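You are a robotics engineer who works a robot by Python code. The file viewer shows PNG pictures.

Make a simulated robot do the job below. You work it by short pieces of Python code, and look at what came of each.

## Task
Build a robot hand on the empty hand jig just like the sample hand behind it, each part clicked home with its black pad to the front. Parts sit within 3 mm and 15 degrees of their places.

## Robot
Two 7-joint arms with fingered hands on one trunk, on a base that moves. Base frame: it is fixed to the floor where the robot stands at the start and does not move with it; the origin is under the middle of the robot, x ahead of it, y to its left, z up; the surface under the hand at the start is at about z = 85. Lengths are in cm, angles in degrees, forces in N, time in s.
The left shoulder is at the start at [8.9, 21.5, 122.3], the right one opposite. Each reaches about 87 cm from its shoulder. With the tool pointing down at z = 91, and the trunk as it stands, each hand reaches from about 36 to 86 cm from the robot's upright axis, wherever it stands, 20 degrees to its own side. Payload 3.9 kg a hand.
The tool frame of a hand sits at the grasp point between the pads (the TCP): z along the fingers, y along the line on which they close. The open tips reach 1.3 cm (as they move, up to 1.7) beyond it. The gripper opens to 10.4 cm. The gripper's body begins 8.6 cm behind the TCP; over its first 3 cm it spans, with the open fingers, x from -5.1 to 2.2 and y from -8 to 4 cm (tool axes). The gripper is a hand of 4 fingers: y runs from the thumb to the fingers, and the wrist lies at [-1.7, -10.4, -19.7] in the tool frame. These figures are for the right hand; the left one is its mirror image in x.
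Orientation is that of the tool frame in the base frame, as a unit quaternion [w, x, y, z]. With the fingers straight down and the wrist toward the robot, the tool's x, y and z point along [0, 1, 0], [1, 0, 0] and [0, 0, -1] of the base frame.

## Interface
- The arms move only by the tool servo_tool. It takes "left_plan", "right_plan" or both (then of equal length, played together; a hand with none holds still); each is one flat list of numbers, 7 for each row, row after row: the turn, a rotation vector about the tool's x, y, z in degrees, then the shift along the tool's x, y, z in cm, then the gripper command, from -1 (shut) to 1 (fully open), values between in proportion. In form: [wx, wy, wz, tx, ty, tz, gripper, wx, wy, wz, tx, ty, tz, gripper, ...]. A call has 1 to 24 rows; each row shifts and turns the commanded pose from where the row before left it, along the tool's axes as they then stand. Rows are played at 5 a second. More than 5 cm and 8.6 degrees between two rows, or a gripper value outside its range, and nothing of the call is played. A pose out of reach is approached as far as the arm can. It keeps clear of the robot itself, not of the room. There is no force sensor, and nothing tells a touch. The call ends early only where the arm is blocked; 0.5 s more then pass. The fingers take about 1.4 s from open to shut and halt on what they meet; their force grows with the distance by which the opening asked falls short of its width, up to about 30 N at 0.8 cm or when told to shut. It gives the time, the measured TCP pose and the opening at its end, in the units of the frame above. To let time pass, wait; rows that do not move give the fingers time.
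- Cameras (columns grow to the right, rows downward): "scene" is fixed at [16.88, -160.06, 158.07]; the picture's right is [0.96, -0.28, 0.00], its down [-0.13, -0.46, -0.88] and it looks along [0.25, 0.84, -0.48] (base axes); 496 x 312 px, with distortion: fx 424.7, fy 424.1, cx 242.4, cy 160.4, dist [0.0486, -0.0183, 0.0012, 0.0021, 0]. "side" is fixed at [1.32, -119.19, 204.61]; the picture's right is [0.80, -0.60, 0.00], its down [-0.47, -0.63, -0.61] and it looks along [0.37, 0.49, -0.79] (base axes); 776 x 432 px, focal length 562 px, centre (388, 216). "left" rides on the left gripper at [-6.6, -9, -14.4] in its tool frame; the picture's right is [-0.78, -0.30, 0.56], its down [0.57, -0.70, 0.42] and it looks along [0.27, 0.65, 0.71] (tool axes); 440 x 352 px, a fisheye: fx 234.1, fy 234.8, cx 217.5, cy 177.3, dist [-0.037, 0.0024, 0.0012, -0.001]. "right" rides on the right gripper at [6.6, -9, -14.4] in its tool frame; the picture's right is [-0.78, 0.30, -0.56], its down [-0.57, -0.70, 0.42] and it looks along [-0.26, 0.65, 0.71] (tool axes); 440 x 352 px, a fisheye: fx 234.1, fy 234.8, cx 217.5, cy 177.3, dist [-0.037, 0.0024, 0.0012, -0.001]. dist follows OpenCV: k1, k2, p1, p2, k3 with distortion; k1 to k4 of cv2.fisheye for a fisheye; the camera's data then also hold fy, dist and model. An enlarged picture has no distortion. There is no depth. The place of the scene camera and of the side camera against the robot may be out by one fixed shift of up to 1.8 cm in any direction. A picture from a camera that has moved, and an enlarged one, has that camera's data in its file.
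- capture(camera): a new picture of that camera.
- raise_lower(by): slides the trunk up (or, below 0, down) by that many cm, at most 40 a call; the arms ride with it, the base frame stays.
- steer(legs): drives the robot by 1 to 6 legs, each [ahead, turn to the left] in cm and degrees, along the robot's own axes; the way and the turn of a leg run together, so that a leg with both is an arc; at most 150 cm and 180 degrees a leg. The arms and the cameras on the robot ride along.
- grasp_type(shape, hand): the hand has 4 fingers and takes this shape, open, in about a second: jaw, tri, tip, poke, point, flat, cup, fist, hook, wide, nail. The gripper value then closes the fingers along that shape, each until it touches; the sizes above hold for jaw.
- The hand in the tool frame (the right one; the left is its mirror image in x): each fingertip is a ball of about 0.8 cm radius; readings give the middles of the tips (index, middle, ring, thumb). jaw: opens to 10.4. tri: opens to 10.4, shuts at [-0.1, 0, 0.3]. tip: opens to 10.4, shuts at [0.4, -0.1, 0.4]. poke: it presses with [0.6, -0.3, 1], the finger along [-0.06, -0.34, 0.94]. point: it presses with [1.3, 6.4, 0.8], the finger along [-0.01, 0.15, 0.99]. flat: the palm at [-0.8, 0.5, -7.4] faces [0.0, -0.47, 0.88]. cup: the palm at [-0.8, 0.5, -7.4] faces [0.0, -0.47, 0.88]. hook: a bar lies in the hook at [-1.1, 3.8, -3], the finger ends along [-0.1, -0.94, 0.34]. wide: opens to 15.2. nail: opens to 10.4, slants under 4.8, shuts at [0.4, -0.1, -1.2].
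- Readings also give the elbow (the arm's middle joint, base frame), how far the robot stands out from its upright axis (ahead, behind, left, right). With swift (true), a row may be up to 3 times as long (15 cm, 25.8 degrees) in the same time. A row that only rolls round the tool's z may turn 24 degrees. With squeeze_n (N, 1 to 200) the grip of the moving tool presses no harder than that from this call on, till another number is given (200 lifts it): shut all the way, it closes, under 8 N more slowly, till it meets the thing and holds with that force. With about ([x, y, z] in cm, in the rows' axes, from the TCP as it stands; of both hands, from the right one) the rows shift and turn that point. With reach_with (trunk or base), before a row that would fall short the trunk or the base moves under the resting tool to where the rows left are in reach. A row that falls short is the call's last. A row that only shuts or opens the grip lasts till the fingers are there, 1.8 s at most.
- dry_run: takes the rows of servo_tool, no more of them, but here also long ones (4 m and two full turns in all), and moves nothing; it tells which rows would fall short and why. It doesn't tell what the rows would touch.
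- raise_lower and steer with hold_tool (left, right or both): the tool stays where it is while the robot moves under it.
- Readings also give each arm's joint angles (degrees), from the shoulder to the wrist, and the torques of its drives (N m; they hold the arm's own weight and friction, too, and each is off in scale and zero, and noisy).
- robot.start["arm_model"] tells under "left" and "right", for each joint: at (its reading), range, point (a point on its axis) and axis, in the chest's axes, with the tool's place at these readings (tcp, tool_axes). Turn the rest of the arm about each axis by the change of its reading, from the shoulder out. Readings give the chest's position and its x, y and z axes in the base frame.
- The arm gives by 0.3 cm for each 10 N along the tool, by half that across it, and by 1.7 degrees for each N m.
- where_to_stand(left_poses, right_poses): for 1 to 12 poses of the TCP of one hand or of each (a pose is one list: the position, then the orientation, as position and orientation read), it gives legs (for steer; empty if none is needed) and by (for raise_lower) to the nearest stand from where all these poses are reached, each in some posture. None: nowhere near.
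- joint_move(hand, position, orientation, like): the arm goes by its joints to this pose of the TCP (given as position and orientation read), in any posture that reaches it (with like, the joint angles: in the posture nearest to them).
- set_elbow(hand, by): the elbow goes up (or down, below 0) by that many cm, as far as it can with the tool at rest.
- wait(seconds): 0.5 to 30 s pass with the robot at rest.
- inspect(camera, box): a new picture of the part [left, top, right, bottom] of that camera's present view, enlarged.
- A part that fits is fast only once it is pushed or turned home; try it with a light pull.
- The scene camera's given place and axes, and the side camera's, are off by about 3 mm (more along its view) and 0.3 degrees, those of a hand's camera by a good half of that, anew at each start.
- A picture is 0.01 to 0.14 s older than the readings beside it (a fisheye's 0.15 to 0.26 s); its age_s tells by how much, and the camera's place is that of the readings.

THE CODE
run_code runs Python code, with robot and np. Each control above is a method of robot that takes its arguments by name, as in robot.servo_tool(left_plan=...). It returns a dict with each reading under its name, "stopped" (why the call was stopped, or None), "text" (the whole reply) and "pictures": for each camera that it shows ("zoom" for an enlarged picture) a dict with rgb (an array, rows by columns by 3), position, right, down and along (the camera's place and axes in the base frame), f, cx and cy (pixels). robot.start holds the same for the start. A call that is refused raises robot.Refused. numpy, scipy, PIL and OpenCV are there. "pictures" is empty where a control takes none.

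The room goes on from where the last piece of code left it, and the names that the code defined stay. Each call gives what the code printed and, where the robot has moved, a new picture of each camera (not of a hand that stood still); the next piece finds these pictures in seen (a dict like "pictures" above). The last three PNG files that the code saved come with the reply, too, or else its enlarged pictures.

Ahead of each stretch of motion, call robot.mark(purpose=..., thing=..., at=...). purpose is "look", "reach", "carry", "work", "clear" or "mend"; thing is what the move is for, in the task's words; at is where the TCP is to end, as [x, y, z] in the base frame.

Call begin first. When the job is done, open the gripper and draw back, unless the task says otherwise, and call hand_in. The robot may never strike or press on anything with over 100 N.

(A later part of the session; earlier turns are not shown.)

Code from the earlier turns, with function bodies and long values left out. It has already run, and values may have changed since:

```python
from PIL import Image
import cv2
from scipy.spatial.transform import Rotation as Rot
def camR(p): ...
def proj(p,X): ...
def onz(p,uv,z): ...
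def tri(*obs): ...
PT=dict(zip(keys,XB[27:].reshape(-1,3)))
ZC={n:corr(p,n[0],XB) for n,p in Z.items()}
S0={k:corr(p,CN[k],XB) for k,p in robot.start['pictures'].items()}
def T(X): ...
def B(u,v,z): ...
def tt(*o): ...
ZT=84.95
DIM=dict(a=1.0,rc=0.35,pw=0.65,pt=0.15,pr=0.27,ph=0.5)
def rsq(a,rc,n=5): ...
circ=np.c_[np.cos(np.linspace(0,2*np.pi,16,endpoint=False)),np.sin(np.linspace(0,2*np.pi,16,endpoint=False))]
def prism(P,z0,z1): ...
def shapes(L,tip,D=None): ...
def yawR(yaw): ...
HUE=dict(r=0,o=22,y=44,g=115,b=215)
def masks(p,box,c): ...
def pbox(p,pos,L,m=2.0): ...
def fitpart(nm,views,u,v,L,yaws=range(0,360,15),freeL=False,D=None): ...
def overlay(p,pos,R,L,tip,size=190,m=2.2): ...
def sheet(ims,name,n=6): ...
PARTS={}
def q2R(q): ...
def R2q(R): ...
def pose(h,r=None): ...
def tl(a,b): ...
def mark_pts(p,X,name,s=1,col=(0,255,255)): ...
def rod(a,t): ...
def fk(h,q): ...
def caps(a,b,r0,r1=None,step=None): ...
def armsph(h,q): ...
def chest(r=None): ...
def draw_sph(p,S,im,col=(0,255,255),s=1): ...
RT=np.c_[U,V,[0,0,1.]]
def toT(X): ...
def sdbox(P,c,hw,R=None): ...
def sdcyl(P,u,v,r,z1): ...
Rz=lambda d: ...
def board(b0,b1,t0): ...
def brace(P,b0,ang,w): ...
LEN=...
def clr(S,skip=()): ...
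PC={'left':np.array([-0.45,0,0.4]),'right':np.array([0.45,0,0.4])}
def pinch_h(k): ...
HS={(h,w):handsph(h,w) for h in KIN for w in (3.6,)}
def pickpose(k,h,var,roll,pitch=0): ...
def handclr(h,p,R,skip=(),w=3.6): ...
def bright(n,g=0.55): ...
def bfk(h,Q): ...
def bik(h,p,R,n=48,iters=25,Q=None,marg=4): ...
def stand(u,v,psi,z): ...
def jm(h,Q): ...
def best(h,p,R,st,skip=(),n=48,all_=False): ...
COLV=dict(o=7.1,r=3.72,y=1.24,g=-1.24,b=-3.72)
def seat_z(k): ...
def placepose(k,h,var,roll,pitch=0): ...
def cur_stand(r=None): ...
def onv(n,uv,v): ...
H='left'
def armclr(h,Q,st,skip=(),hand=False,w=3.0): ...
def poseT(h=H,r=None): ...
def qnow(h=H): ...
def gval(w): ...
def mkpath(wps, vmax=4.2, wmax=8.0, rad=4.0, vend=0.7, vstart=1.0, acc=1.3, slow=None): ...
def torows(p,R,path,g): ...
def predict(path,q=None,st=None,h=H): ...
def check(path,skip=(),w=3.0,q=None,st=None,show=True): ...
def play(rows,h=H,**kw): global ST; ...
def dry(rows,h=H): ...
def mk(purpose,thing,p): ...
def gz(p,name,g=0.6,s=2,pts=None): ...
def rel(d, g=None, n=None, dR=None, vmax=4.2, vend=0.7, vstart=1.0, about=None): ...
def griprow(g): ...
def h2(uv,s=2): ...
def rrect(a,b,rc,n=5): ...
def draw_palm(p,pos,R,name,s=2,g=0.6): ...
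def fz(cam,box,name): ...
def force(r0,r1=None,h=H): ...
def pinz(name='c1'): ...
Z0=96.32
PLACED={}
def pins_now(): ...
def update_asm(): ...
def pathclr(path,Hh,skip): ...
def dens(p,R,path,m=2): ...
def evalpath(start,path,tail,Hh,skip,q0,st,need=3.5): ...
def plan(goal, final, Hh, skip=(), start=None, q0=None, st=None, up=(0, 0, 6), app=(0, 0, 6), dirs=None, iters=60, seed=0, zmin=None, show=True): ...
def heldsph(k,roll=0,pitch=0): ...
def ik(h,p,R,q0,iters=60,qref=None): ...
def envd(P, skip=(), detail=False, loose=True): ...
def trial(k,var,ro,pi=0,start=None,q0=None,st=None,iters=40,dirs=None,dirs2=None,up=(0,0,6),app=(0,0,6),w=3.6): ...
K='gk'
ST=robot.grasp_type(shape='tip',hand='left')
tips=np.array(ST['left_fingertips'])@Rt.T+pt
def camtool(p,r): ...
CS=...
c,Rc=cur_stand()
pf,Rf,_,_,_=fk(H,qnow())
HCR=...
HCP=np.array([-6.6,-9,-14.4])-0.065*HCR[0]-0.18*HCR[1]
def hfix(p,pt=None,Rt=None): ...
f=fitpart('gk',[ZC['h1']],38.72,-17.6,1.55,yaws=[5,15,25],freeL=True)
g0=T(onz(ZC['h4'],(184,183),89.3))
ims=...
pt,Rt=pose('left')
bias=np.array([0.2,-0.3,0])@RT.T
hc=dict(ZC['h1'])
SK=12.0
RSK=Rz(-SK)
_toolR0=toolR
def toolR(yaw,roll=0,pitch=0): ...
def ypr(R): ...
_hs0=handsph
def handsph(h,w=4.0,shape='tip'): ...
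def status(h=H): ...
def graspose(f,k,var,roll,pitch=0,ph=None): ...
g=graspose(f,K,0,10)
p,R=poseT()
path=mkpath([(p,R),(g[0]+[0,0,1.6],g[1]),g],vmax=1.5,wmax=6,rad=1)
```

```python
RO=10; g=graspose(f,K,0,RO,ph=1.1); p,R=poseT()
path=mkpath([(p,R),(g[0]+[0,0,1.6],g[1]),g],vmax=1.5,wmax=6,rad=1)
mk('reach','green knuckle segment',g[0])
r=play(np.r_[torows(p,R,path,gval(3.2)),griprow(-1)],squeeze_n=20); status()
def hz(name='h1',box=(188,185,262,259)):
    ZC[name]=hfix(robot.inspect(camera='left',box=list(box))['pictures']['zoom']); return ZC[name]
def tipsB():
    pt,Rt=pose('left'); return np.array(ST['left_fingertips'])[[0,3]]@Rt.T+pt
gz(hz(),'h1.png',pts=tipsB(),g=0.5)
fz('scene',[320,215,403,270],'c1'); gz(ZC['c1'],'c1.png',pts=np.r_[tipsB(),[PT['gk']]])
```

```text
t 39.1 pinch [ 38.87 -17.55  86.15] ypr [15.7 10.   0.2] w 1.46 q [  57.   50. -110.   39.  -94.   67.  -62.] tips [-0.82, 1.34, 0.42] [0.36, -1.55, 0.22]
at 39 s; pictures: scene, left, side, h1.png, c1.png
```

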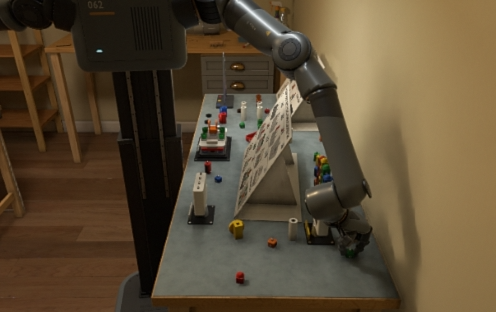

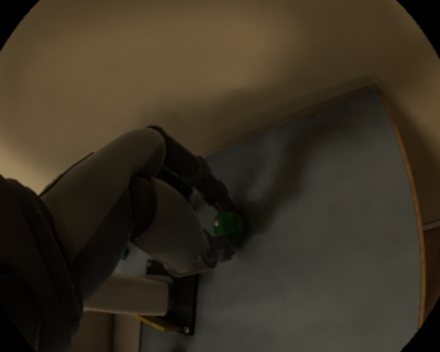

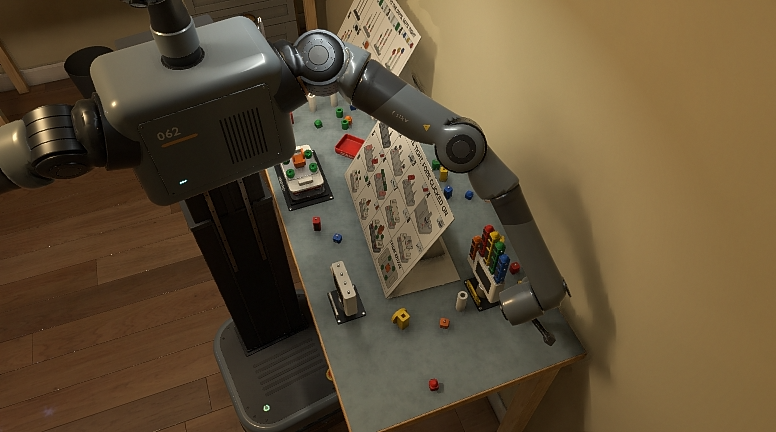

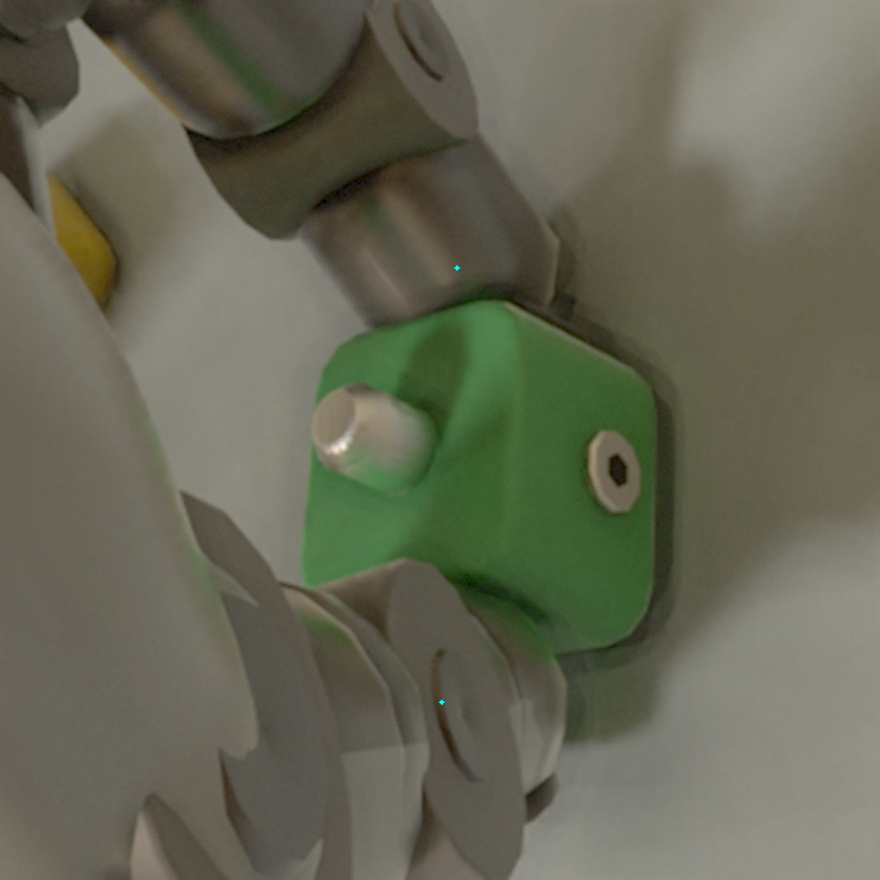

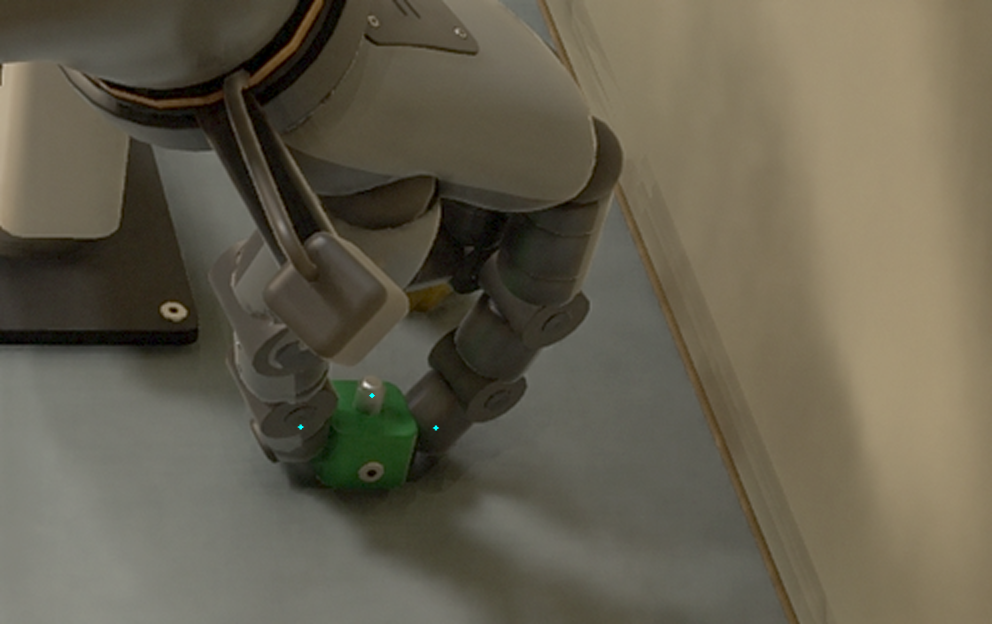

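```python
def paint2(p,items,box,ss=2):
    # items: (pos,R,L,tip,colour_on) in base frame; painter's order by distance
    x0,y0,x1,y1=box; im=np.zeros(((y1-y0)*ss,(x1-x0)*ss),np.uint8); M=camR(p); o=np.array(p['position']); ff=p['f']
    for pos,R,S,on in items:
        v=R.T@(o-pos); A=R.T@M.T; b=(pos-o)@M.T
        def f(k,c):
            X=S[k]@A+b; uv=((ff*X[:,:2]/X[:,2:]+[p['cx']-x0+0.5,p['cy']-y0+0.5])*ss-0.5)*16
            cv2.fillConvexPoly(im,cv2.convexHull(np.round(uv).astype(np.int32)),c,8,4)
        if v[0]<=1: f('pad',2)
        f('body',on)
        if v[0]>1: f('pad',2)
        if v[1]>1: f('riv1',3)
        if v[1]<-1: f('riv-1',3)
        if 'dome' in S: f('dome',on)
        else: f('pin',3)
    return cv2.resize((im==1).astype(np.float32),(x1-x0,y1-y0),interpolation=cv2.INTER_AREA)
def occl(p,box,pt,Rt,w=1.8,grow=0.25,ref=None):
    x0,y0,x1,y1=box; S=handsph(H,w); X=S[:,:3]@Rt.T+pt; c=(X-p['position'])@camR(p).T; im=np.zeros((y1-y0,x1-x0),np.uint8)
    d0=((pt+Rt@PC[H] if ref is None else ref)-p['position'])@p['along']
    for cc,rr in zip(c,S[:,3]):
        if 5<cc[2]<d0+0.3:
            cv2.circle(im,(int(p['f']*cc[0]/cc[2]+p['cx']-x0),int(p['f']*cc[1]/cc[2]+p['cy']-y0)),int(p['f']*(rr+grow)/cc[2]*np.linalg.norm(cc)/cc[2]),1,-1)
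    return im>0
def clipbox(p,box): h_,w_=p['rgb'].shape[:2]; return (max(box[0],0),max(box[1],0),min(box[2],w_),min(box[3],h_))
def shrink(p,s):
    q=dict(p); q['rgb']=cv2.resize(np.asarray(p['rgb']),None,fx=1/s,fy=1/s,interpolation=cv2.INTER_AREA); q['f']=p['f']/s; q['cx']=(p['cx']+.5)/s-.5; q['cy']=(p['cy']+.5)/s-.5; return q
def lsq(fun,x0,steps,iters=12):
    x=np.array(x0,float); r=fun(x); c=r@r; lam=1e-3; steps=np.array(steps,float)
    for it in range(iters):
        J=np.array([(fun(x+d)-fun(x-d))/2 for d in np.diag(steps)]).T; A=J.T@J; g=J.T@r; okk=False
        for _ in range(6):
            dx=-np.linalg.solve(A+lam*np.diag(np.diag(A))+1e-9*np.eye(len(x)),g)*steps; r1=fun(x+dx)
            if r1@r1<c: x=x+dx; okk=c-r1@r1>1e-4*c; r=r1; c=r@r; lam/=4; break
            lam*=8
        if not okk: break
    return x,c
def view_res(p,box,col,items_fn,occ=None,blur=1.0):
    mb,_=masks(p,box,col); wt=np.ones_like(mb) if occ is None else np.where(occ,cv2.erode((mb>0.5).astype(np.uint8),np.ones((3,3))).astype(np.float32),1).astype(np.float32)
    def res(x,bl):
        d=(paint2(p,items_fn(x),box)-mb)*wt; return cv2.GaussianBlur(d,(0,0),bl).ravel()
    return res
def draw_part(im,p,pos,R,S,s=1,o=(0,0),hid=False):
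    v=R.T@(np.array(p['position'])-pos)
    for k,P in S.items():
        if k=='riv1' and v[1]<0 or k=='riv-1' and v[1]>0: continue
        uv=(proj(p,P@R.T+pos)-o+0.5)*s-0.5
        cv2.polylines(im,[cv2.convexHull(np.round(uv*16).astype(np.int32))],True,(255,0,255) if k=='pad' else (0,255,255),1,cv2.LINE_AA,4)
def show(p,items,cen,half=2.6,size=400,g=0.55):
    uv=proj(p,cen)[0]; w=int(2*half*p['f']/((cen-p['position'])@p['along'])); o=np.round(uv-w/2).astype(int)
    im=Image.fromarray(np.asarray(p['rgb']).astype(np.uint8)).crop((o[0],o[1],o[0]+w,o[1]+w)).resize((size,size),Image.BICUBIC)
    im=(255*(np.asarray(im)/255.)**g).astype(np.uint8).copy()
    for pos,R,S,on in items: draw_part(im,p,pos,R,S,size/w,o)
    return im
def inhand_nom(k,var,roll,pitch=0,ph=None):
    Rt=toolR(90*var,roll,pitch); R=Rt.T; c=np.array([0.07 if var%2==0 else 0,0,ph or pinch_h(k)])
    return PC[H]-R@c,R     # part origin and axes in the tool frame
def fit_inhand(k,p,nom,ph=None,wr=0.25,wz=8):
    pt,Rt=pose('left'); ph=ph or pinch_h(k); S=shapes(LEN[k],k[1]=='t'); p=shrink(p,2); o0,R0=nom; piv=o0+R0@[0,0,ph]
    tp=np.array(ST['left_fingertips'])[[0,3]]; mid=tp.mean(0); ax=(tp[0]-tp[1])/np.linalg.norm(tp[0]-tp[1])
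    def ps(x): R=Rot.from_rotvec(np.radians(x[3:6])).as_matrix()@R0; return piv+x[:3]-R@[0,0,ph],R
    def items(x): o,R=ps(x); return [(pt+Rt@o,Rt@R,S,1)]
    box=clipbox(p,pbox(p,pt+Rt@o0,LEN[k],2.2)); f=view_res(p,box,k[0],items,occl(p,box,pt,Rt))
    def fun(x,bl):
        o,R=ps(x); c=o+R@[0.07*abs((R.T@ax)[0]),0,ph]
        return np.r_[f(x,bl),(c-mid)@ax*40,(R0[:,2]@x[:3])*wz,x[3:6]*wr]
    x=np.zeros(6)
    for bl in(4,2,1): x,c=lsq(lambda x:fun(x,bl),x,[.04,.04,.04,1.5,1.5,1.5])
    return ps(x),c,items(x)
def tilt(R):
    z=R[:,2]; return np.round([np.degrees(np.arctan2(R[1,0],R[0,0])),np.degrees(np.arctan2(z[0],z[2])),np.degrees(np.arctan2(z[1],z[2]))],1)
DIM.update(rc=0.38,pr=0.28)
for L in (1.5,1.6):
    LEN['gk']=L; (o,R),c,it=fit_inhand(K,ZC['h1'],inhand_nom(K,0,RO,ph=1.1),1.1)
    pT,RTt=poseT(); print(L,c,'origin',pT+RTt@o,'yaw,tilt u,v',tilt(RTt@R),o)
sheet([show(ZC['h1'],it,it[0][0]+[0,0,1],2.2,500),show(ZC['c1'],[(it[0][0]-bias,)+it[0][1:]],it[0][0]+[0,0,1],2.2,500)],'fit.png',2)
```

```text
1.5 166.39157557556237 origin [ 38.59 -17.67  85.45] yaw,tilt u,v [3.2 7.9 4.5] [-0.54 -0.43  1.03]
1.6 120.90329047114666 origin [ 38.6  -17.61  85.3 ] yaw,tilt u,v [3.4 7.9 6.4] [-0.52 -0.4   1.18]
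at 39 s; pictures: fit.png
```

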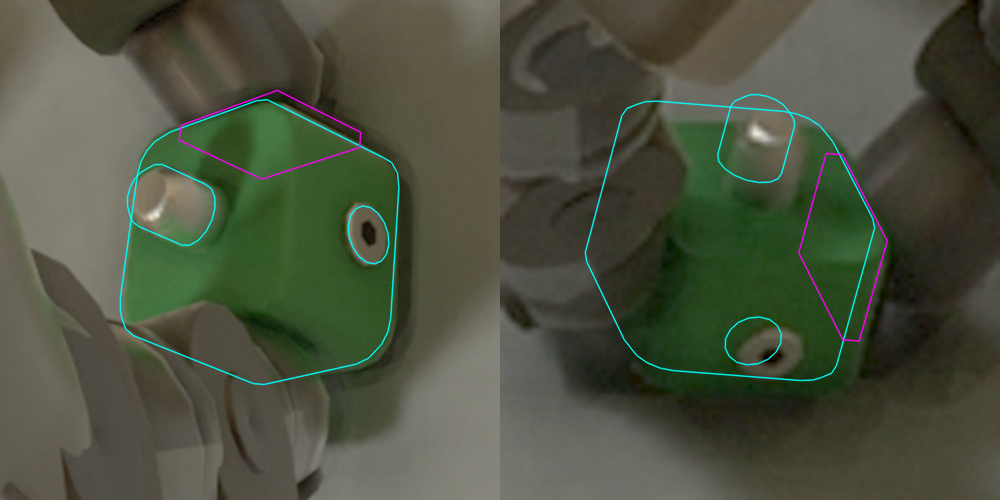

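```python
def shapes(L,tip,D=None):
    D=D or DIM; a=D['a']; S={}; e=D.get('e',0.1)
    S['body']=np.r_[prism(rsq(a,D['rc']),e,L-e),prism(rsq(a-e,D['rc']-e),0,L)]
    S['pad']=prism(np.array([[a,D['pw']],[a,-D['pw']],[a+D['pt'],D['pw']],[a+D['pt'],-D['pw']]]),0.35,L-0.3)
    if tip: S['dome']=np.r_[prism(circ*0.85,L,L+0.15),prism(circ*0.7,L,L+0.45),prism(circ*0.38,L,L+0.72)]
    else: S['pin']=np.r_[prism(circ*D['pr'],L,L+D['ph']-0.1),prism(circ*(D['pr']-0.09),L,L+D['ph'])]
    for s in(1,-1): S['riv%d'%s]=np.r_[[[c[0]*0.27,s*(a+t),D.get('rh',0.45)+c[1]*0.27] for c in circ for t in(0,0.05)]]
    return S
pt,Rt=pose('left'); ph_=shrink(ZC['h1'],2); pc_=ZC['c1']
o0=pt+Rt@inhand_nom(K,0,RO,ph=1.1)[0]; bx1=clipbox(ph_,pbox(ph_,o0,1.6,2.2)); bx2=clipbox(pc_,pbox(pc_,o0-bias,1.6,2.2))
def Dx(x): return dict(DIM,a=x[9],rc=x[10],rh=x[11],ph=x[12],e=x[14])
def it1(x): return [(o0+x[:3],Rot.from_rotvec(np.radians(x[3:6])).as_matrix()@yawR(3),shapes(x[13],False,Dx(x)),1)]
def it2(x): a=it1(x)[0]; return [(a[0]-bias-x[6:9],)+a[1:]]
f1=view_res(ph_,bx1,'g',it1,occl(ph_,bx1,pt,Rt)); f2=view_res(pc_,bx2,'g',it2,occl(pc_,bx2,pt-bias,Rt))
tp=tipsB(); mid=tp.mean(0); ax=(tp[0]-tp[1])/np.linalg.norm(tp[0]-tp[1])
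x=np.r_[np.zeros(9),0.96,0.38,0.45,0.58,1.55,0.1]
for bl in(3,1.5,1):
    x,c=lsq(lambda x:np.r_[f1(x,bl),1.5*f2(x,bl*0.7),x[6:9]/0.1*2,(x[9]-0.96)/0.02*2,(x[12]+x[13]-2.1)/0.05*2,(x[14]-0.1)*40],x,[.04]*3+[1.5]*3+[.04]*3+[.02,.05,.04,.04,.04,.04])
print(x,c); it=it1(x); print(toT(it[0][0]),tilt(RT.T@it[0][1]),toT(it2(x)[0][0]))
sheet([show(ZC['h1'],it,it[0][0]+[0,0,1],2.2,500),show(ZC['c1'],it2(x),it[0][0]+[0,0,1],2.2,500)],'fit.png',2)
```

```text
[-0.26 -0.04  0.36 -1.74  9.48  2.51 -0.11  0.08  0.06  0.95  0.37  0.43  0.52  1.61  0.1 ] 295.0528221143529
[ 38.56 -17.69  85.41] [5.2 8.5 4.6] [ 38.48 -17.43  85.36]
at 39 s; pictures: fit.png
```

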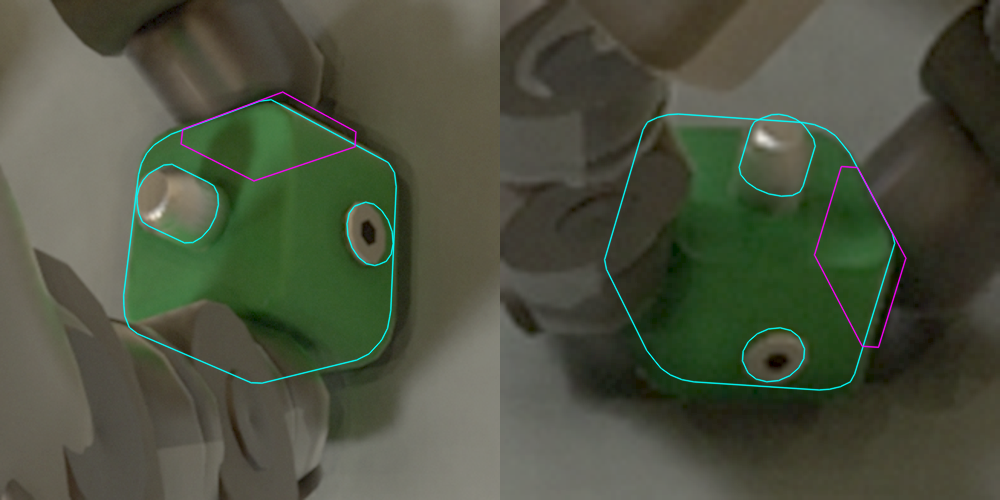

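```python
def dbg(p,box,col,items,occ):
    mb,_=masks(p,box,col); pr=paint2(p,items,box); im=np.dstack([pr,mb,occ*0.6]); return cv2.resize((im*255).astype(np.uint8),(400,400),interpolation=cv2.INTER_NEAREST)
sheet([dbg(ph_,bx1,'g',it1(x),occl(ph_,bx1,pt,Rt)),dbg(pc_,bx2,'g',it2(x),occl(pc_,bx2,pt-bias,Rt))],'fit.png',2)
```

```text
at 39 s; pictures: fit.png
```

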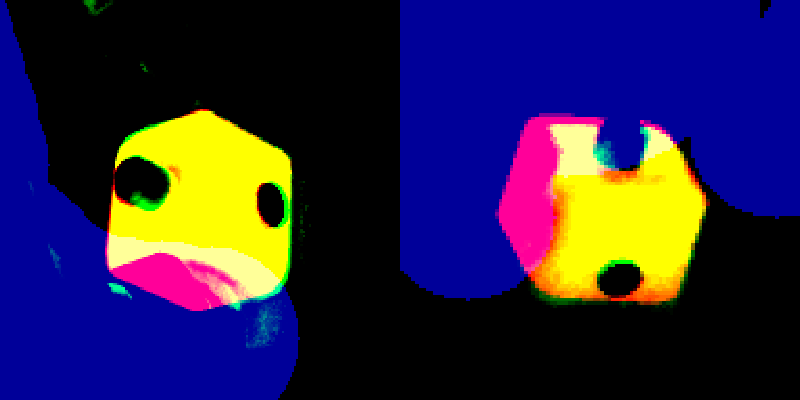

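```python
DIM.update(a=0.955,rc=0.37,rh=0.44,ph=0.55); LEN['gk']=1.6
def masks(p,box,c):
    im=np.asarray(Image.fromarray(np.asarray(p['rgb']).astype(np.uint8)).crop(box)).astype(np.float32)/255
    h=cv2.cvtColor(im,cv2.COLOR_RGB2HSV); ch=im.max(2)-im.min(2); dh=np.abs((h[...,0]-HUE[c]+180)%360-180)
    s0=dict(r=.6,o=.68,y=.68,g=.5,b=.35)[c]
    body=np.clip((h[...,1]-s0)/0.2+0.5,0,1)*np.clip((dict(r=18,o=14,y=14,g=40,b=35)[c]-dh)/5,0,1)*np.clip((ch-0.012)/0.02,0,1)
    bg=np.median(h[...,2]); dark=np.clip((0.55*bg-h[...,2])/(0.15*bg)+0.5,0,1)*(1-body)
    return body,dark
pT,RTt=poseT(); INH=(RTt.T@(np.array([38.75,-17.55,85.1])-pT),RTt.T@Rz(4.0))
def seat(k): return np.array([0.02,COLV[k[0]]+0.0,seat_z(k)])
def toolfor(o,R,inh): Rt=R@inh[1].T; return o-Rt@inh[0],Rt
hv=toolfor(seat(K)+[0,0,1.5],Rz(180),INH); print(ypr(hv[1]))
path,Q=plan(hv,hv,heldsph(K,RO),(K,'table'),app=(0,0,5),dirs=[176],iters=100)
```

```text
[-168.3    10.02    0.23]
turn 176 cost 28.7 rows 30 ik True hand 0.9 pin_g (short 0.2) arm 4.6 board1 (end 6.1) self 10.3 jm 7 dq 15 qend [  64.   88. -132.  133.  -57.  -16.   89.]
at 39 s; pictures: none, as the robot has not moved
```

```python
mk('carry','green knuckle segment',hv[0]-[0,0,1.5])
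r=play(torows(*poseT(),path,-1)); status()
def views(cen):
    c=B(*cen)
    for cam,n,(w,h_) in(('scene','c1',(83,52)),('side','s1',(129,72))):
        uv=proj(S0[cam],c)[0]; x0=int(uv[0]-w/2); y0=int(uv[1]-h_/2); fz(cam,[x0,y0,x0+w,y0+h_],n)
    hz('h1',(178,170,298,290))
views(seat(K)+[0,0,1])
pt,Rt=pose('left'); it=[(pt+Rt@INH[0],Rt@INH[1],shapes(LEN[K],False),1)]
PINS=np.array([B(0.02,COLV[c],Z0+0.57) for c in 'rygb'])
gz(ZC['h1'],'h1.png',pts=np.r_[PINS,tipsB()],g=0.5)
sheet([show(ZC[n],it,B(*seat(K))+[0,0,1.2],5,500) for n in('c1','s1')],'fit.png',2)
```

```text
t 46.0 pinch [ 0.01 -1.25 98.72] ypr [-168.4   10.3    0.4] w 1.46 q [  61.   88. -130.  134.  -54.  -16.   86.] tips [-0.82, 1.34, 0.42] [0.05, -1.7, 0.31]
at 46 s; pictures: scene, left, side, h1.png, fit.png
```

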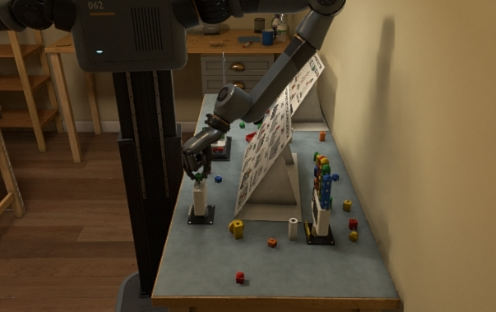

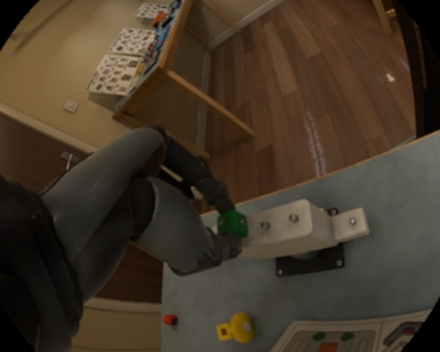

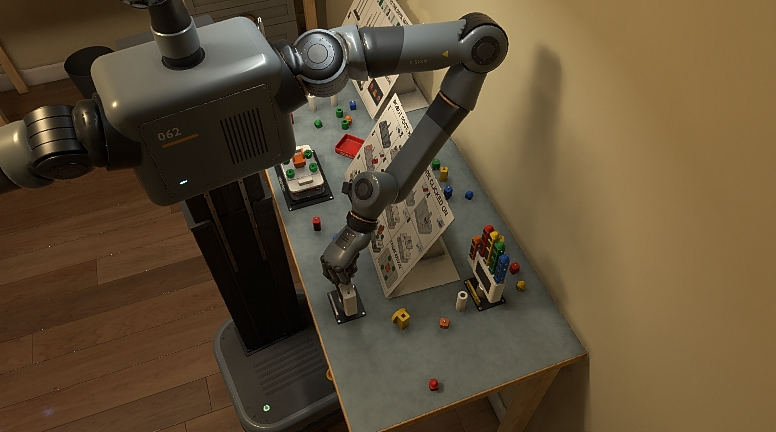

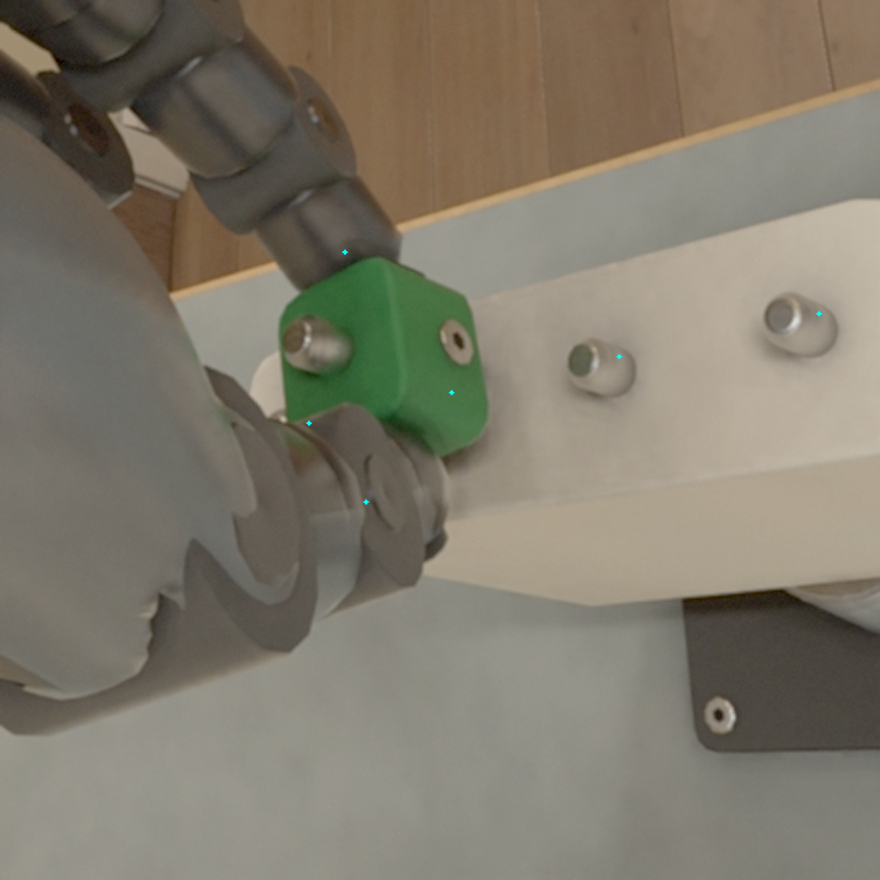

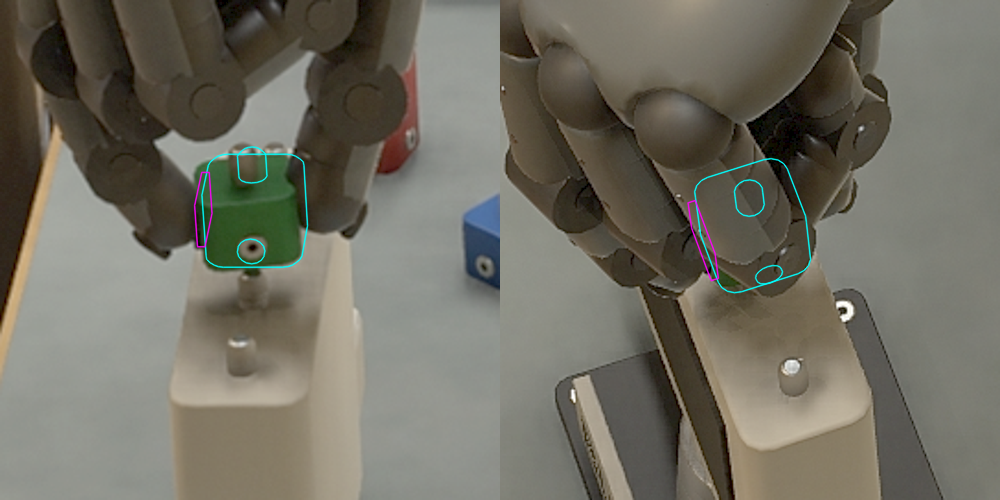

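```python
def joint_fit(k,inh,kps=(),use=('c1',),placed=(),wt=1.5,b0=(0,0,0),sb=0.15):
    pt,Rt=pose('left'); S=shapes(LEN[k],k[1]=='t'); b0=RT@np.array(b0,float)
    o0=pt+Rt@inh[0]-b0; R0=Rt@inh[1]; hp=shrink(ZC['h1'],1.0); zc=0.5
    def ps(x): R=Rot.from_rotvec(np.radians(x[3:6])).as_matrix()@R0; return o0+R0@[0,0,zc]+x[:3]-R@[0,0,zc],R
    def others(col,p,b,cols):
        its=[(B(*PLACED[j]['o'])+b,RT@PLACED[j]['R'],shapes(LEN[j],j[1]=='t'),1 if j[0]==col else 4) for j in PLACED if j[0] in cols]
        return its
    def srt(its,p): return sorted(its,key=lambda it:(-round(np.linalg.norm((it[0]-p['position'])[:2])/1.2),it[0][2]))
    def mkitems(p,hand,col):
        def f(x):
            b=b0+x[6:9] if hand else np.zeros(3); o,R=ps(x); its=others(col,p,b,'orygb')+[(o+b,R,S,1 if k[0]==col else 4)]
            cv=toT(np.array(p['position']))[1]
            return sorted(its,key=lambda it:(-round(abs(toT(it[0]-b)[1]-cv)/2.48-((cv-1.24)%2.48)/2.48*0),it[0][2])) if False else sorted(its,key=lambda it:(-abs(min(COLV.values(),key=lambda c:abs(c-toT(it[0]-b)[1]))-cv),it[0][2]))
        return f
    fs=[]; box=clipbox(hp,pbox(hp,o0+b0-[0,0,1.0],LEN[k]+1.0,2.0)); fs.append((view_res(hp,box,k[0],mkitems(hp,True,k[0]),occl(hp,box,pt,Rt,grow=0.1)),1.0))
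    for c in placed:
        ks=[j for j in PLACED if j[0]==c]; j=ks[-1]; box=clipbox(hp,pbox(hp,B(*PLACED[j]['o'])+b0,LEN[j],2.0))
        if box[2]-box[0]>10 and box[3]-box[1]>10: fs.append((view_res(hp,box,c,mkitems(hp,True,c),occl(hp,box,pt,Rt,grow=0.1,ref=B(*PLACED[j]['o']))),1.0))
    for n in use:
        p=ZC[n]; box=clipbox(p,pbox(p,o0,LEN[k],1.9)); fs.append((view_res(p,box,k[0],mkitems(p,False,k[0]),occl(p,box,pt-b0,Rt,grow=0.0)),wt))
    def fun(x,bl):
        r=[w*f(x,bl) for f,w in fs]
        for n,X,uv in kps:
            o,R=ps(x); X=o+R@np.array(X[1]) if isinstance(X,tuple) else X
            r.append((proj(ZC[n],X+(b0+x[6:9] if n[0]=='h' else 0))[0]-uv)*(4 if n[0]=='h' else 5))
        return np.concatenate(r+[x[6:9]/sb*2,x[3:6]*0.15])
    x=np.zeros(9)
    for bl in(3,1.5,0.8): x,c=lsq(lambda x:fun(x,bl),x,[.04]*3+[1.5]*3+[.03]*3,8)
    o,R=ps(x); b=b0+x[6:9]
    ims=[show(ZC['h1'],[(o+b,R,S,1)]+[(B(*PLACED[j]['o'])+b,RT@PLACED[j]['R'],shapes(LEN[j],j[1]=='t'),1) for c in set(placed)|{k[0]} for j in [j for j in PLACED if j[0]==c][-1:]],o+b+[0,0,0.3],3.6,480)]
    ims+=[show(ZC[n],[(o,R,S,1)],o+[0,0,0.5],3.0,480) for n in use]; sheet(ims,'fit.png',len(ims))
    out=dict(o=toT(o),R=RT.T@R,b=b@RT,inh=(Rt.T@(o+b-pt),Rt.T@R),c=c)
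    print('part',out['o'],'yaw,tilt u,v',tilt(out['R']),'bias',out['b'],'cost %.0f'%c,'kp res',[np.round(proj(ZC[n],(o+R@np.array(X[1]) if isinstance(X,tuple) else X)+(b if n[0]=='h' else 0))[0]-uv,1).tolist() for n,X,uv in kps])
    return out
def unshow(n,cen,half,size,uv):
    p=ZC[n]; c=proj(p,cen)[0]; w=int(2*half*p['f']/((cen-p['position'])@p['along'])); o=np.round(c-w/2).astype(int); return (np.array(uv)+.5)*w/size-.5+o
cen=B(*seat(K))+[0,0,1.2]
a=unshow('c1',cen,5,500,(240,341)); b=unshow('s1',cen,5,500,(292,367)); print('blue pin',tt(('c1',a),('s1',b)))
print('green pin',T(onz(ZC['c1'],unshow('c1',cen,5,500,(252,274)),96.9)))
F=joint_fit(K,INH,kps=[('h1',PINS[0],h2((780,313))),('h1',PINS[1],h2((581,361))),('h1',PT['jig_bl'],h2((720,716)))])
```

```text
blue pin (array([ 0.04, -3.76, 96.98]), array([0.02, 0.02]))
green pin [-0.01 -1.14 96.9 ]
part [-0.13 -1.33 97.59] yaw,tilt u,v [-162.6    0.7    8.1] bias [ -3.54  -9.58 -12.7 ] cost 364072 kp res [[-66.8, 32.9], [-16.1, 18.8], [96.2, -64.2]]
at 46 s; pictures: fit.png
```

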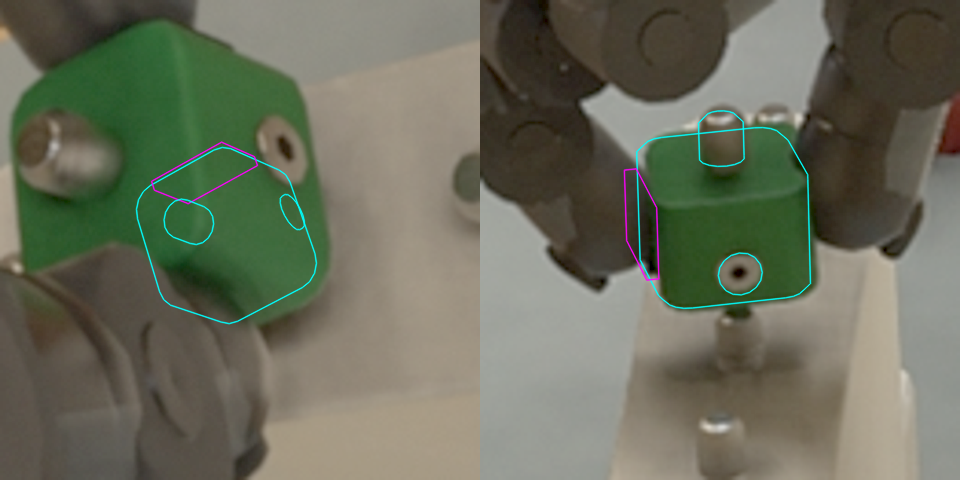

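```python
PINS=np.array([B(0.02,COLV[c],96.93) for c in 'rygb'])
c1cen=B(-0.13,-1.33,97.59)+[0,0,0.5]
kp=[('h1',PINS[0],h2((780,313))),('h1',PINS[1],h2((581,361))),('h1',PT['jig_br'],h2((720,716)))]
F=joint_fit(K,INH,kps=kp)
kp+=[('h1',('p',(0,0,2.15)),h2((296,340))),('h1',('p',(0,-1.0,0.44)),h2((458,342))),('c1',('p',(0,1.0,0.44)),unshow('c1',c1cen,3.0,480,(259,273))),('c1',('p',(0,0,2.15)),unshow('c1',c1cen,3.0,480,(243,117)))]
F=joint_fit(K,INH,kps=kp)
```

```text
part [-0.01 -0.75 97.36] yaw,tilt u,v [-171.5   -2.3   -3. ] bias [ 0.11 -0.21  0.44] cost 917 kp res [[0.1, 1.9], [0.1, -0.6], [0.1, -0.8]]
part [-0.03 -0.76 97.41] yaw,tilt u,v [-171.5   -1.1   -1.8] bias [ 0.1  -0.24  0.38] cost 1088 kp res [[0.0, 2.4], [0.4, -0.2], [0.0, -0.9], [-0.1, -1.0], [1.0, 0.2], [0.1, 1.4], [0.5, 0.6]]
at 46 s; pictures: fit.png
```

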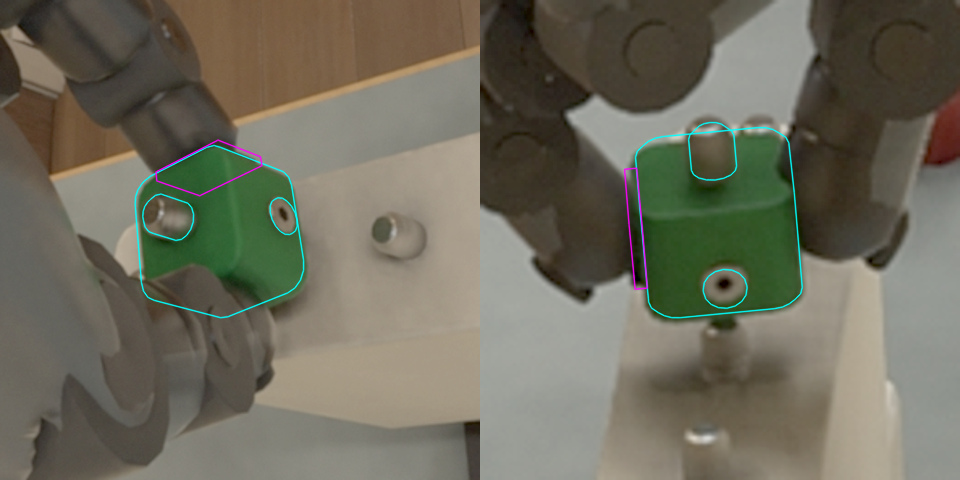

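```python
PS_={'pin':np.r_[prism(circ*0.28,0,0.45),prism(circ*0.19,0,0.55)]}
def pinitems(b=np.zeros(3)): return [(B(0.02,COLV[c],Z0+0.05)+b,np.eye(3),PS_,1) for c in 'rygb']
o=B(*F['o']); S=shapes(1.6,False); b=RT@F['b']
tp=[(t-b,np.eye(3),{'b':np.array([[np.cos(a)*np.cos(e),np.sin(a)*np.cos(e),np.sin(e)] for a in np.linspace(0,6.28,12) for e in np.linspace(-1.5,1.5,9)])*0.75},1) for t in tipsB()]
sheet([show(ZC['h1'],pinitems(b)+[(o+b,RT@F['R'],S,1)],o+b+RT@[0,1.5,0],4.5,600),show(ZC['c1'],pinitems()+tp+[(o,RT@F['R'],S,1)],o,3.2,600)],'fit.png',2)
print(F['inh'][0],INH[0],inhand_nom(K,0,RO,ph=1.1)[0])
```

```text
[-0.8  -0.28  1.22] [-0.56 -0.24  1.39] [-0.61 -0.21  1.43]
at 46 s; pictures: fit.png
```

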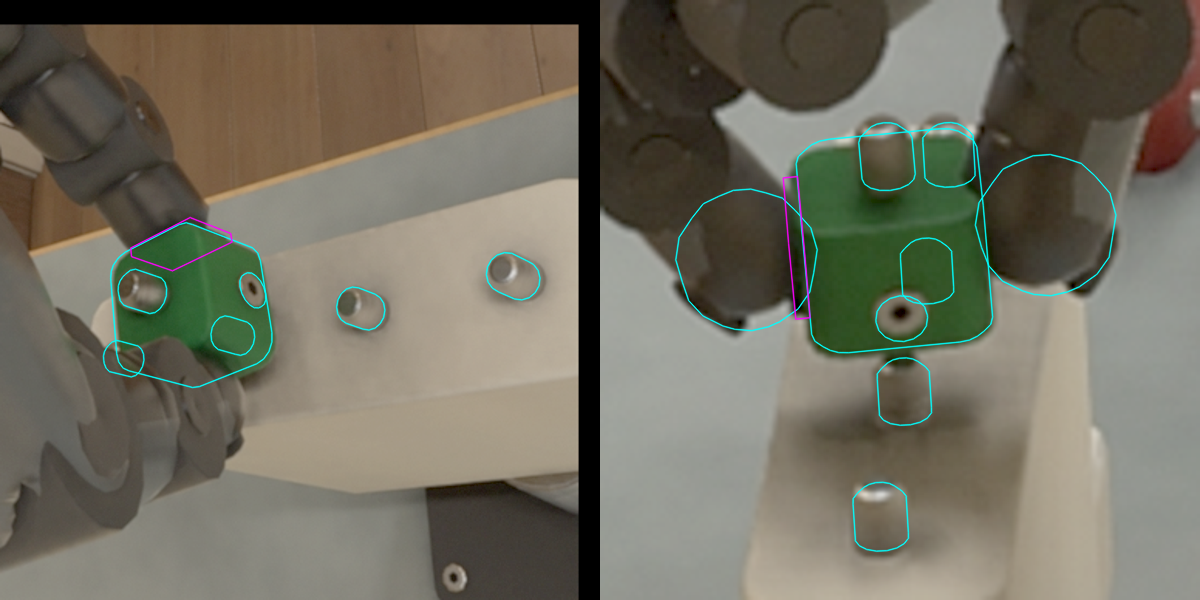

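```python
Z0=96.38; update_asm()
def align_rows(F,tgt,dz,gain=1.0,yaw=180):
    # bring the part's origin to tgt+dz, upright, pad to the front
    p,R=poseT(); dR=Rot.from_rotvec(gain*Rot.from_matrix(Rz(yaw)@F['R'].T).as_rotvec()).as_matrix()
    d=np.array(tgt)+[0,0,dz]-F['o']; R1=dR@R; a=F['inh'][0]; p1=p+d+R@a-R1@a
    return torows(p,R,mkpath([(p,R),(p1,R1)],vmax=1.2,wmax=5,vstart=0.8,vend=0.5),-1)
def down_rows(rows,dz,step=0.25):
    R=poseT()[1]
    for r_ in rows: R=R@Rot.from_rotvec(np.radians(r_[:3])).as_matrix()
    n=int(np.ceil(abs(dz)/step-1e-6)); return np.tile(np.r_[0,0,0,R.T@[0,0,-dz/n],-1],(n,1))
mk('carry','green knuckle segment',poseT()[0]+[0,-0.5,-1.0])
r0=ST; a=align_rows(F,[0.0,-1.22,Z0],0.85); r=play(np.r_[a,down_rows(a,0.72)]); status(); print(force(r0))
views(seat(K)+[0,0,1]); 
it=[(B(0.0,-1.22,Z0+0.13),yawR(180),S,1)]
sheet([show(ZC['h1'],[(it[0][0]+b,)+it[0][1:]]+pinitems(b)[:2],it[0][0]+b+RT@[0,1.5,0],4.5,600),show(ZC['c1'],it,it[0][0]+[0,0,.5],3.0,600)],'fit.png',2)
```

```text
t 47.4 pinch [ 0.05 -1.66 97.83] ypr [-176.8   11.6   -1.1] w 1.47 q [  42.   90. -106.  128.  -71.   -1.   96.] tips [-0.82, 1.34, 0.42] [0.05, -1.7, 0.31]
[2.95 0.43 2.52]
at 47 s; pictures: scene, left, side, fit.png
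```

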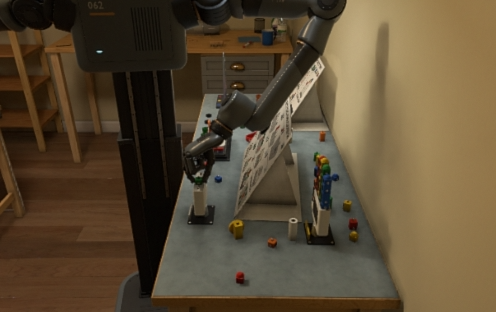

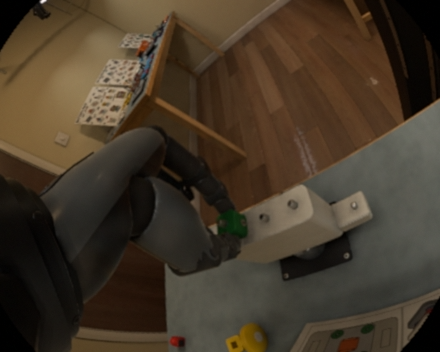

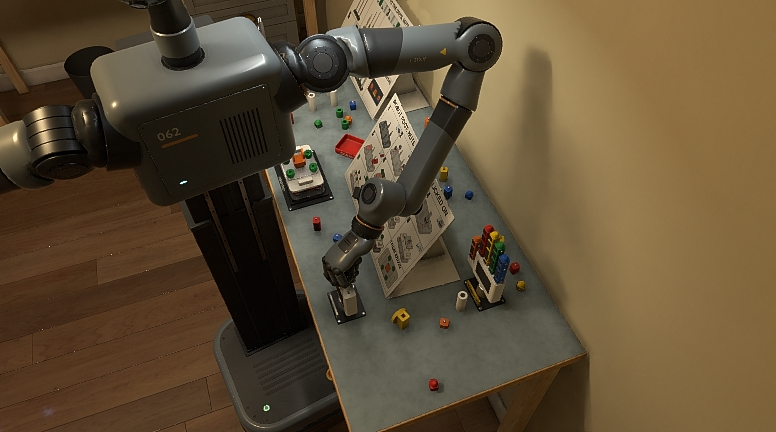

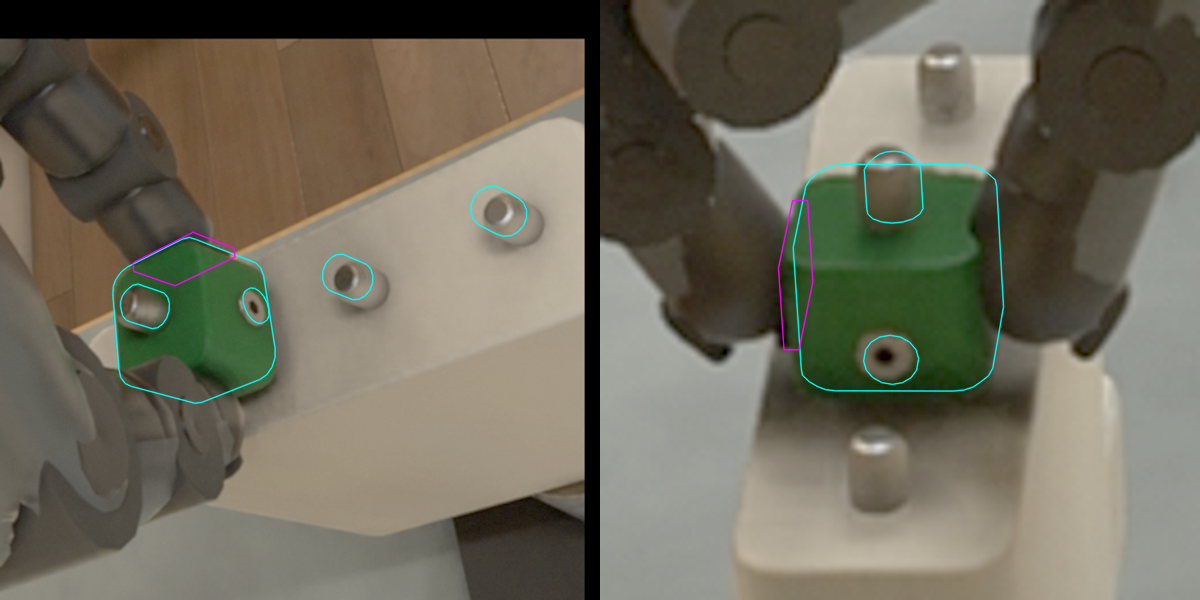

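```python
def cview(k,z=None,half=2.6,size=400,n='c1'):
    o=B(0.0,COLV[k[0]]+0.02,seat_z(k) if z is None else z); return show(ZC[n],[(o,yawR(180),shapes(LEN[k],k[1]=='t'),1)],o+[0,0,min(LEN[k]/2,1.2)],half,size)
r0=ST; mk('work','green knuckle segment',poseT()[0]+[0,0,-0.2]); ims=[]
for dz in(0.4,0.35):
    r=play(down_rows([],dz,0.2)); status(); print(force(r0)); views(seat(K)+[0,0,1]); ims.append(cview(K))
ims.append(show(ZC['h1'],[],B(*seat(K))+[0,0,1],3.5,400))
sheet(ims,'fit.png',3)
```

```text
t 48.2 pinch [-0.03 -1.79 97.67] ypr [-176.8   11.6   -1.1] w 1.5 q [  41.   89. -104.  128.  -71.   -1.   95.] tips [-0.8, 1.31, 0.43] [0.05, -1.7, 0.31]
[-1.38 -1.   -4.08]
t 48.8 pinch [-0.15 -1.66 97.54] ypr [-176.8   11.8   -0.9] w 1.5 q [  40.   89. -103.  128.  -72.   -1.   95.] tips [-0.8, 1.31, 0.43] [0.14, -1.66, 0.21]
[ -3.77  -1.18 -13.11]
at 49 s; pictures: scene, side, fit.png
```

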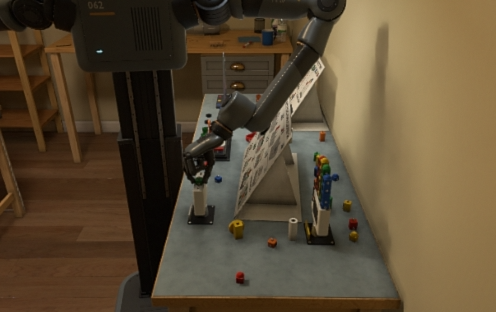

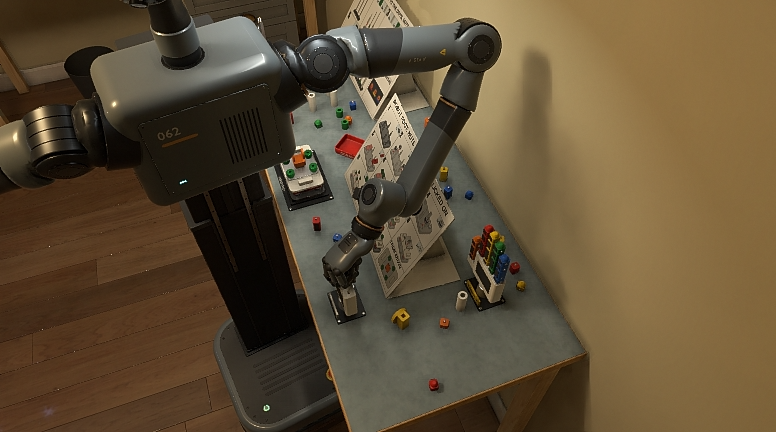

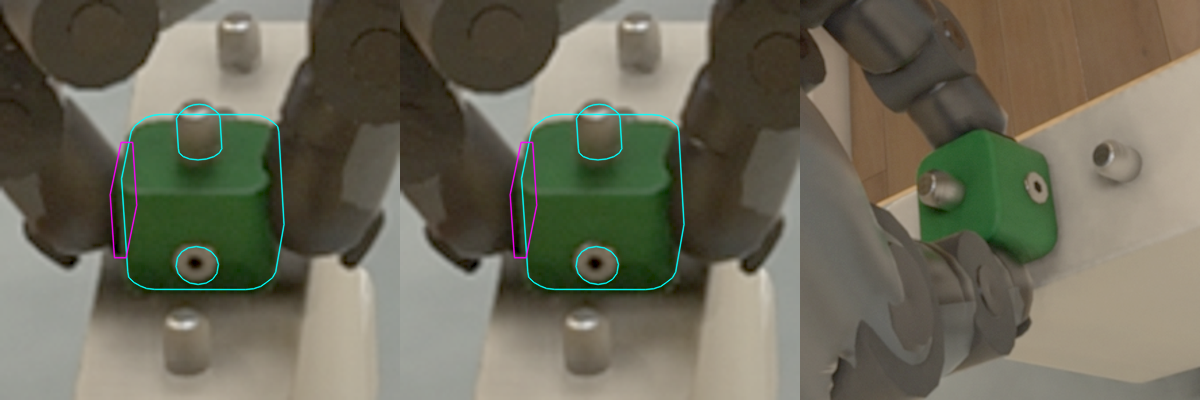

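```python
r=play(down_rows([],-0.85,0.3)); status(); print(force(r0)); views(seat(K)+[0,0,1]); 
sheet([ims[1],cview(K),show(ZC['h1'],[],B(*seat(K))+[0,0,1],3.5,400)],'fit.png',3)
```

```text
t 50.0 pinch [-0.04 -1.8  97.8 ] ypr [-176.7   11.6   -1. ] w 1.49 q [  43.   90. -106.  128.  -71.   -2.   95.] tips [-0.8, 1.31, 0.43] [0.08, -1.67, 0.33]
[-0.37 -0.41 -0.16]
at 50 s; pictures: scene, left, side, fit.png
```

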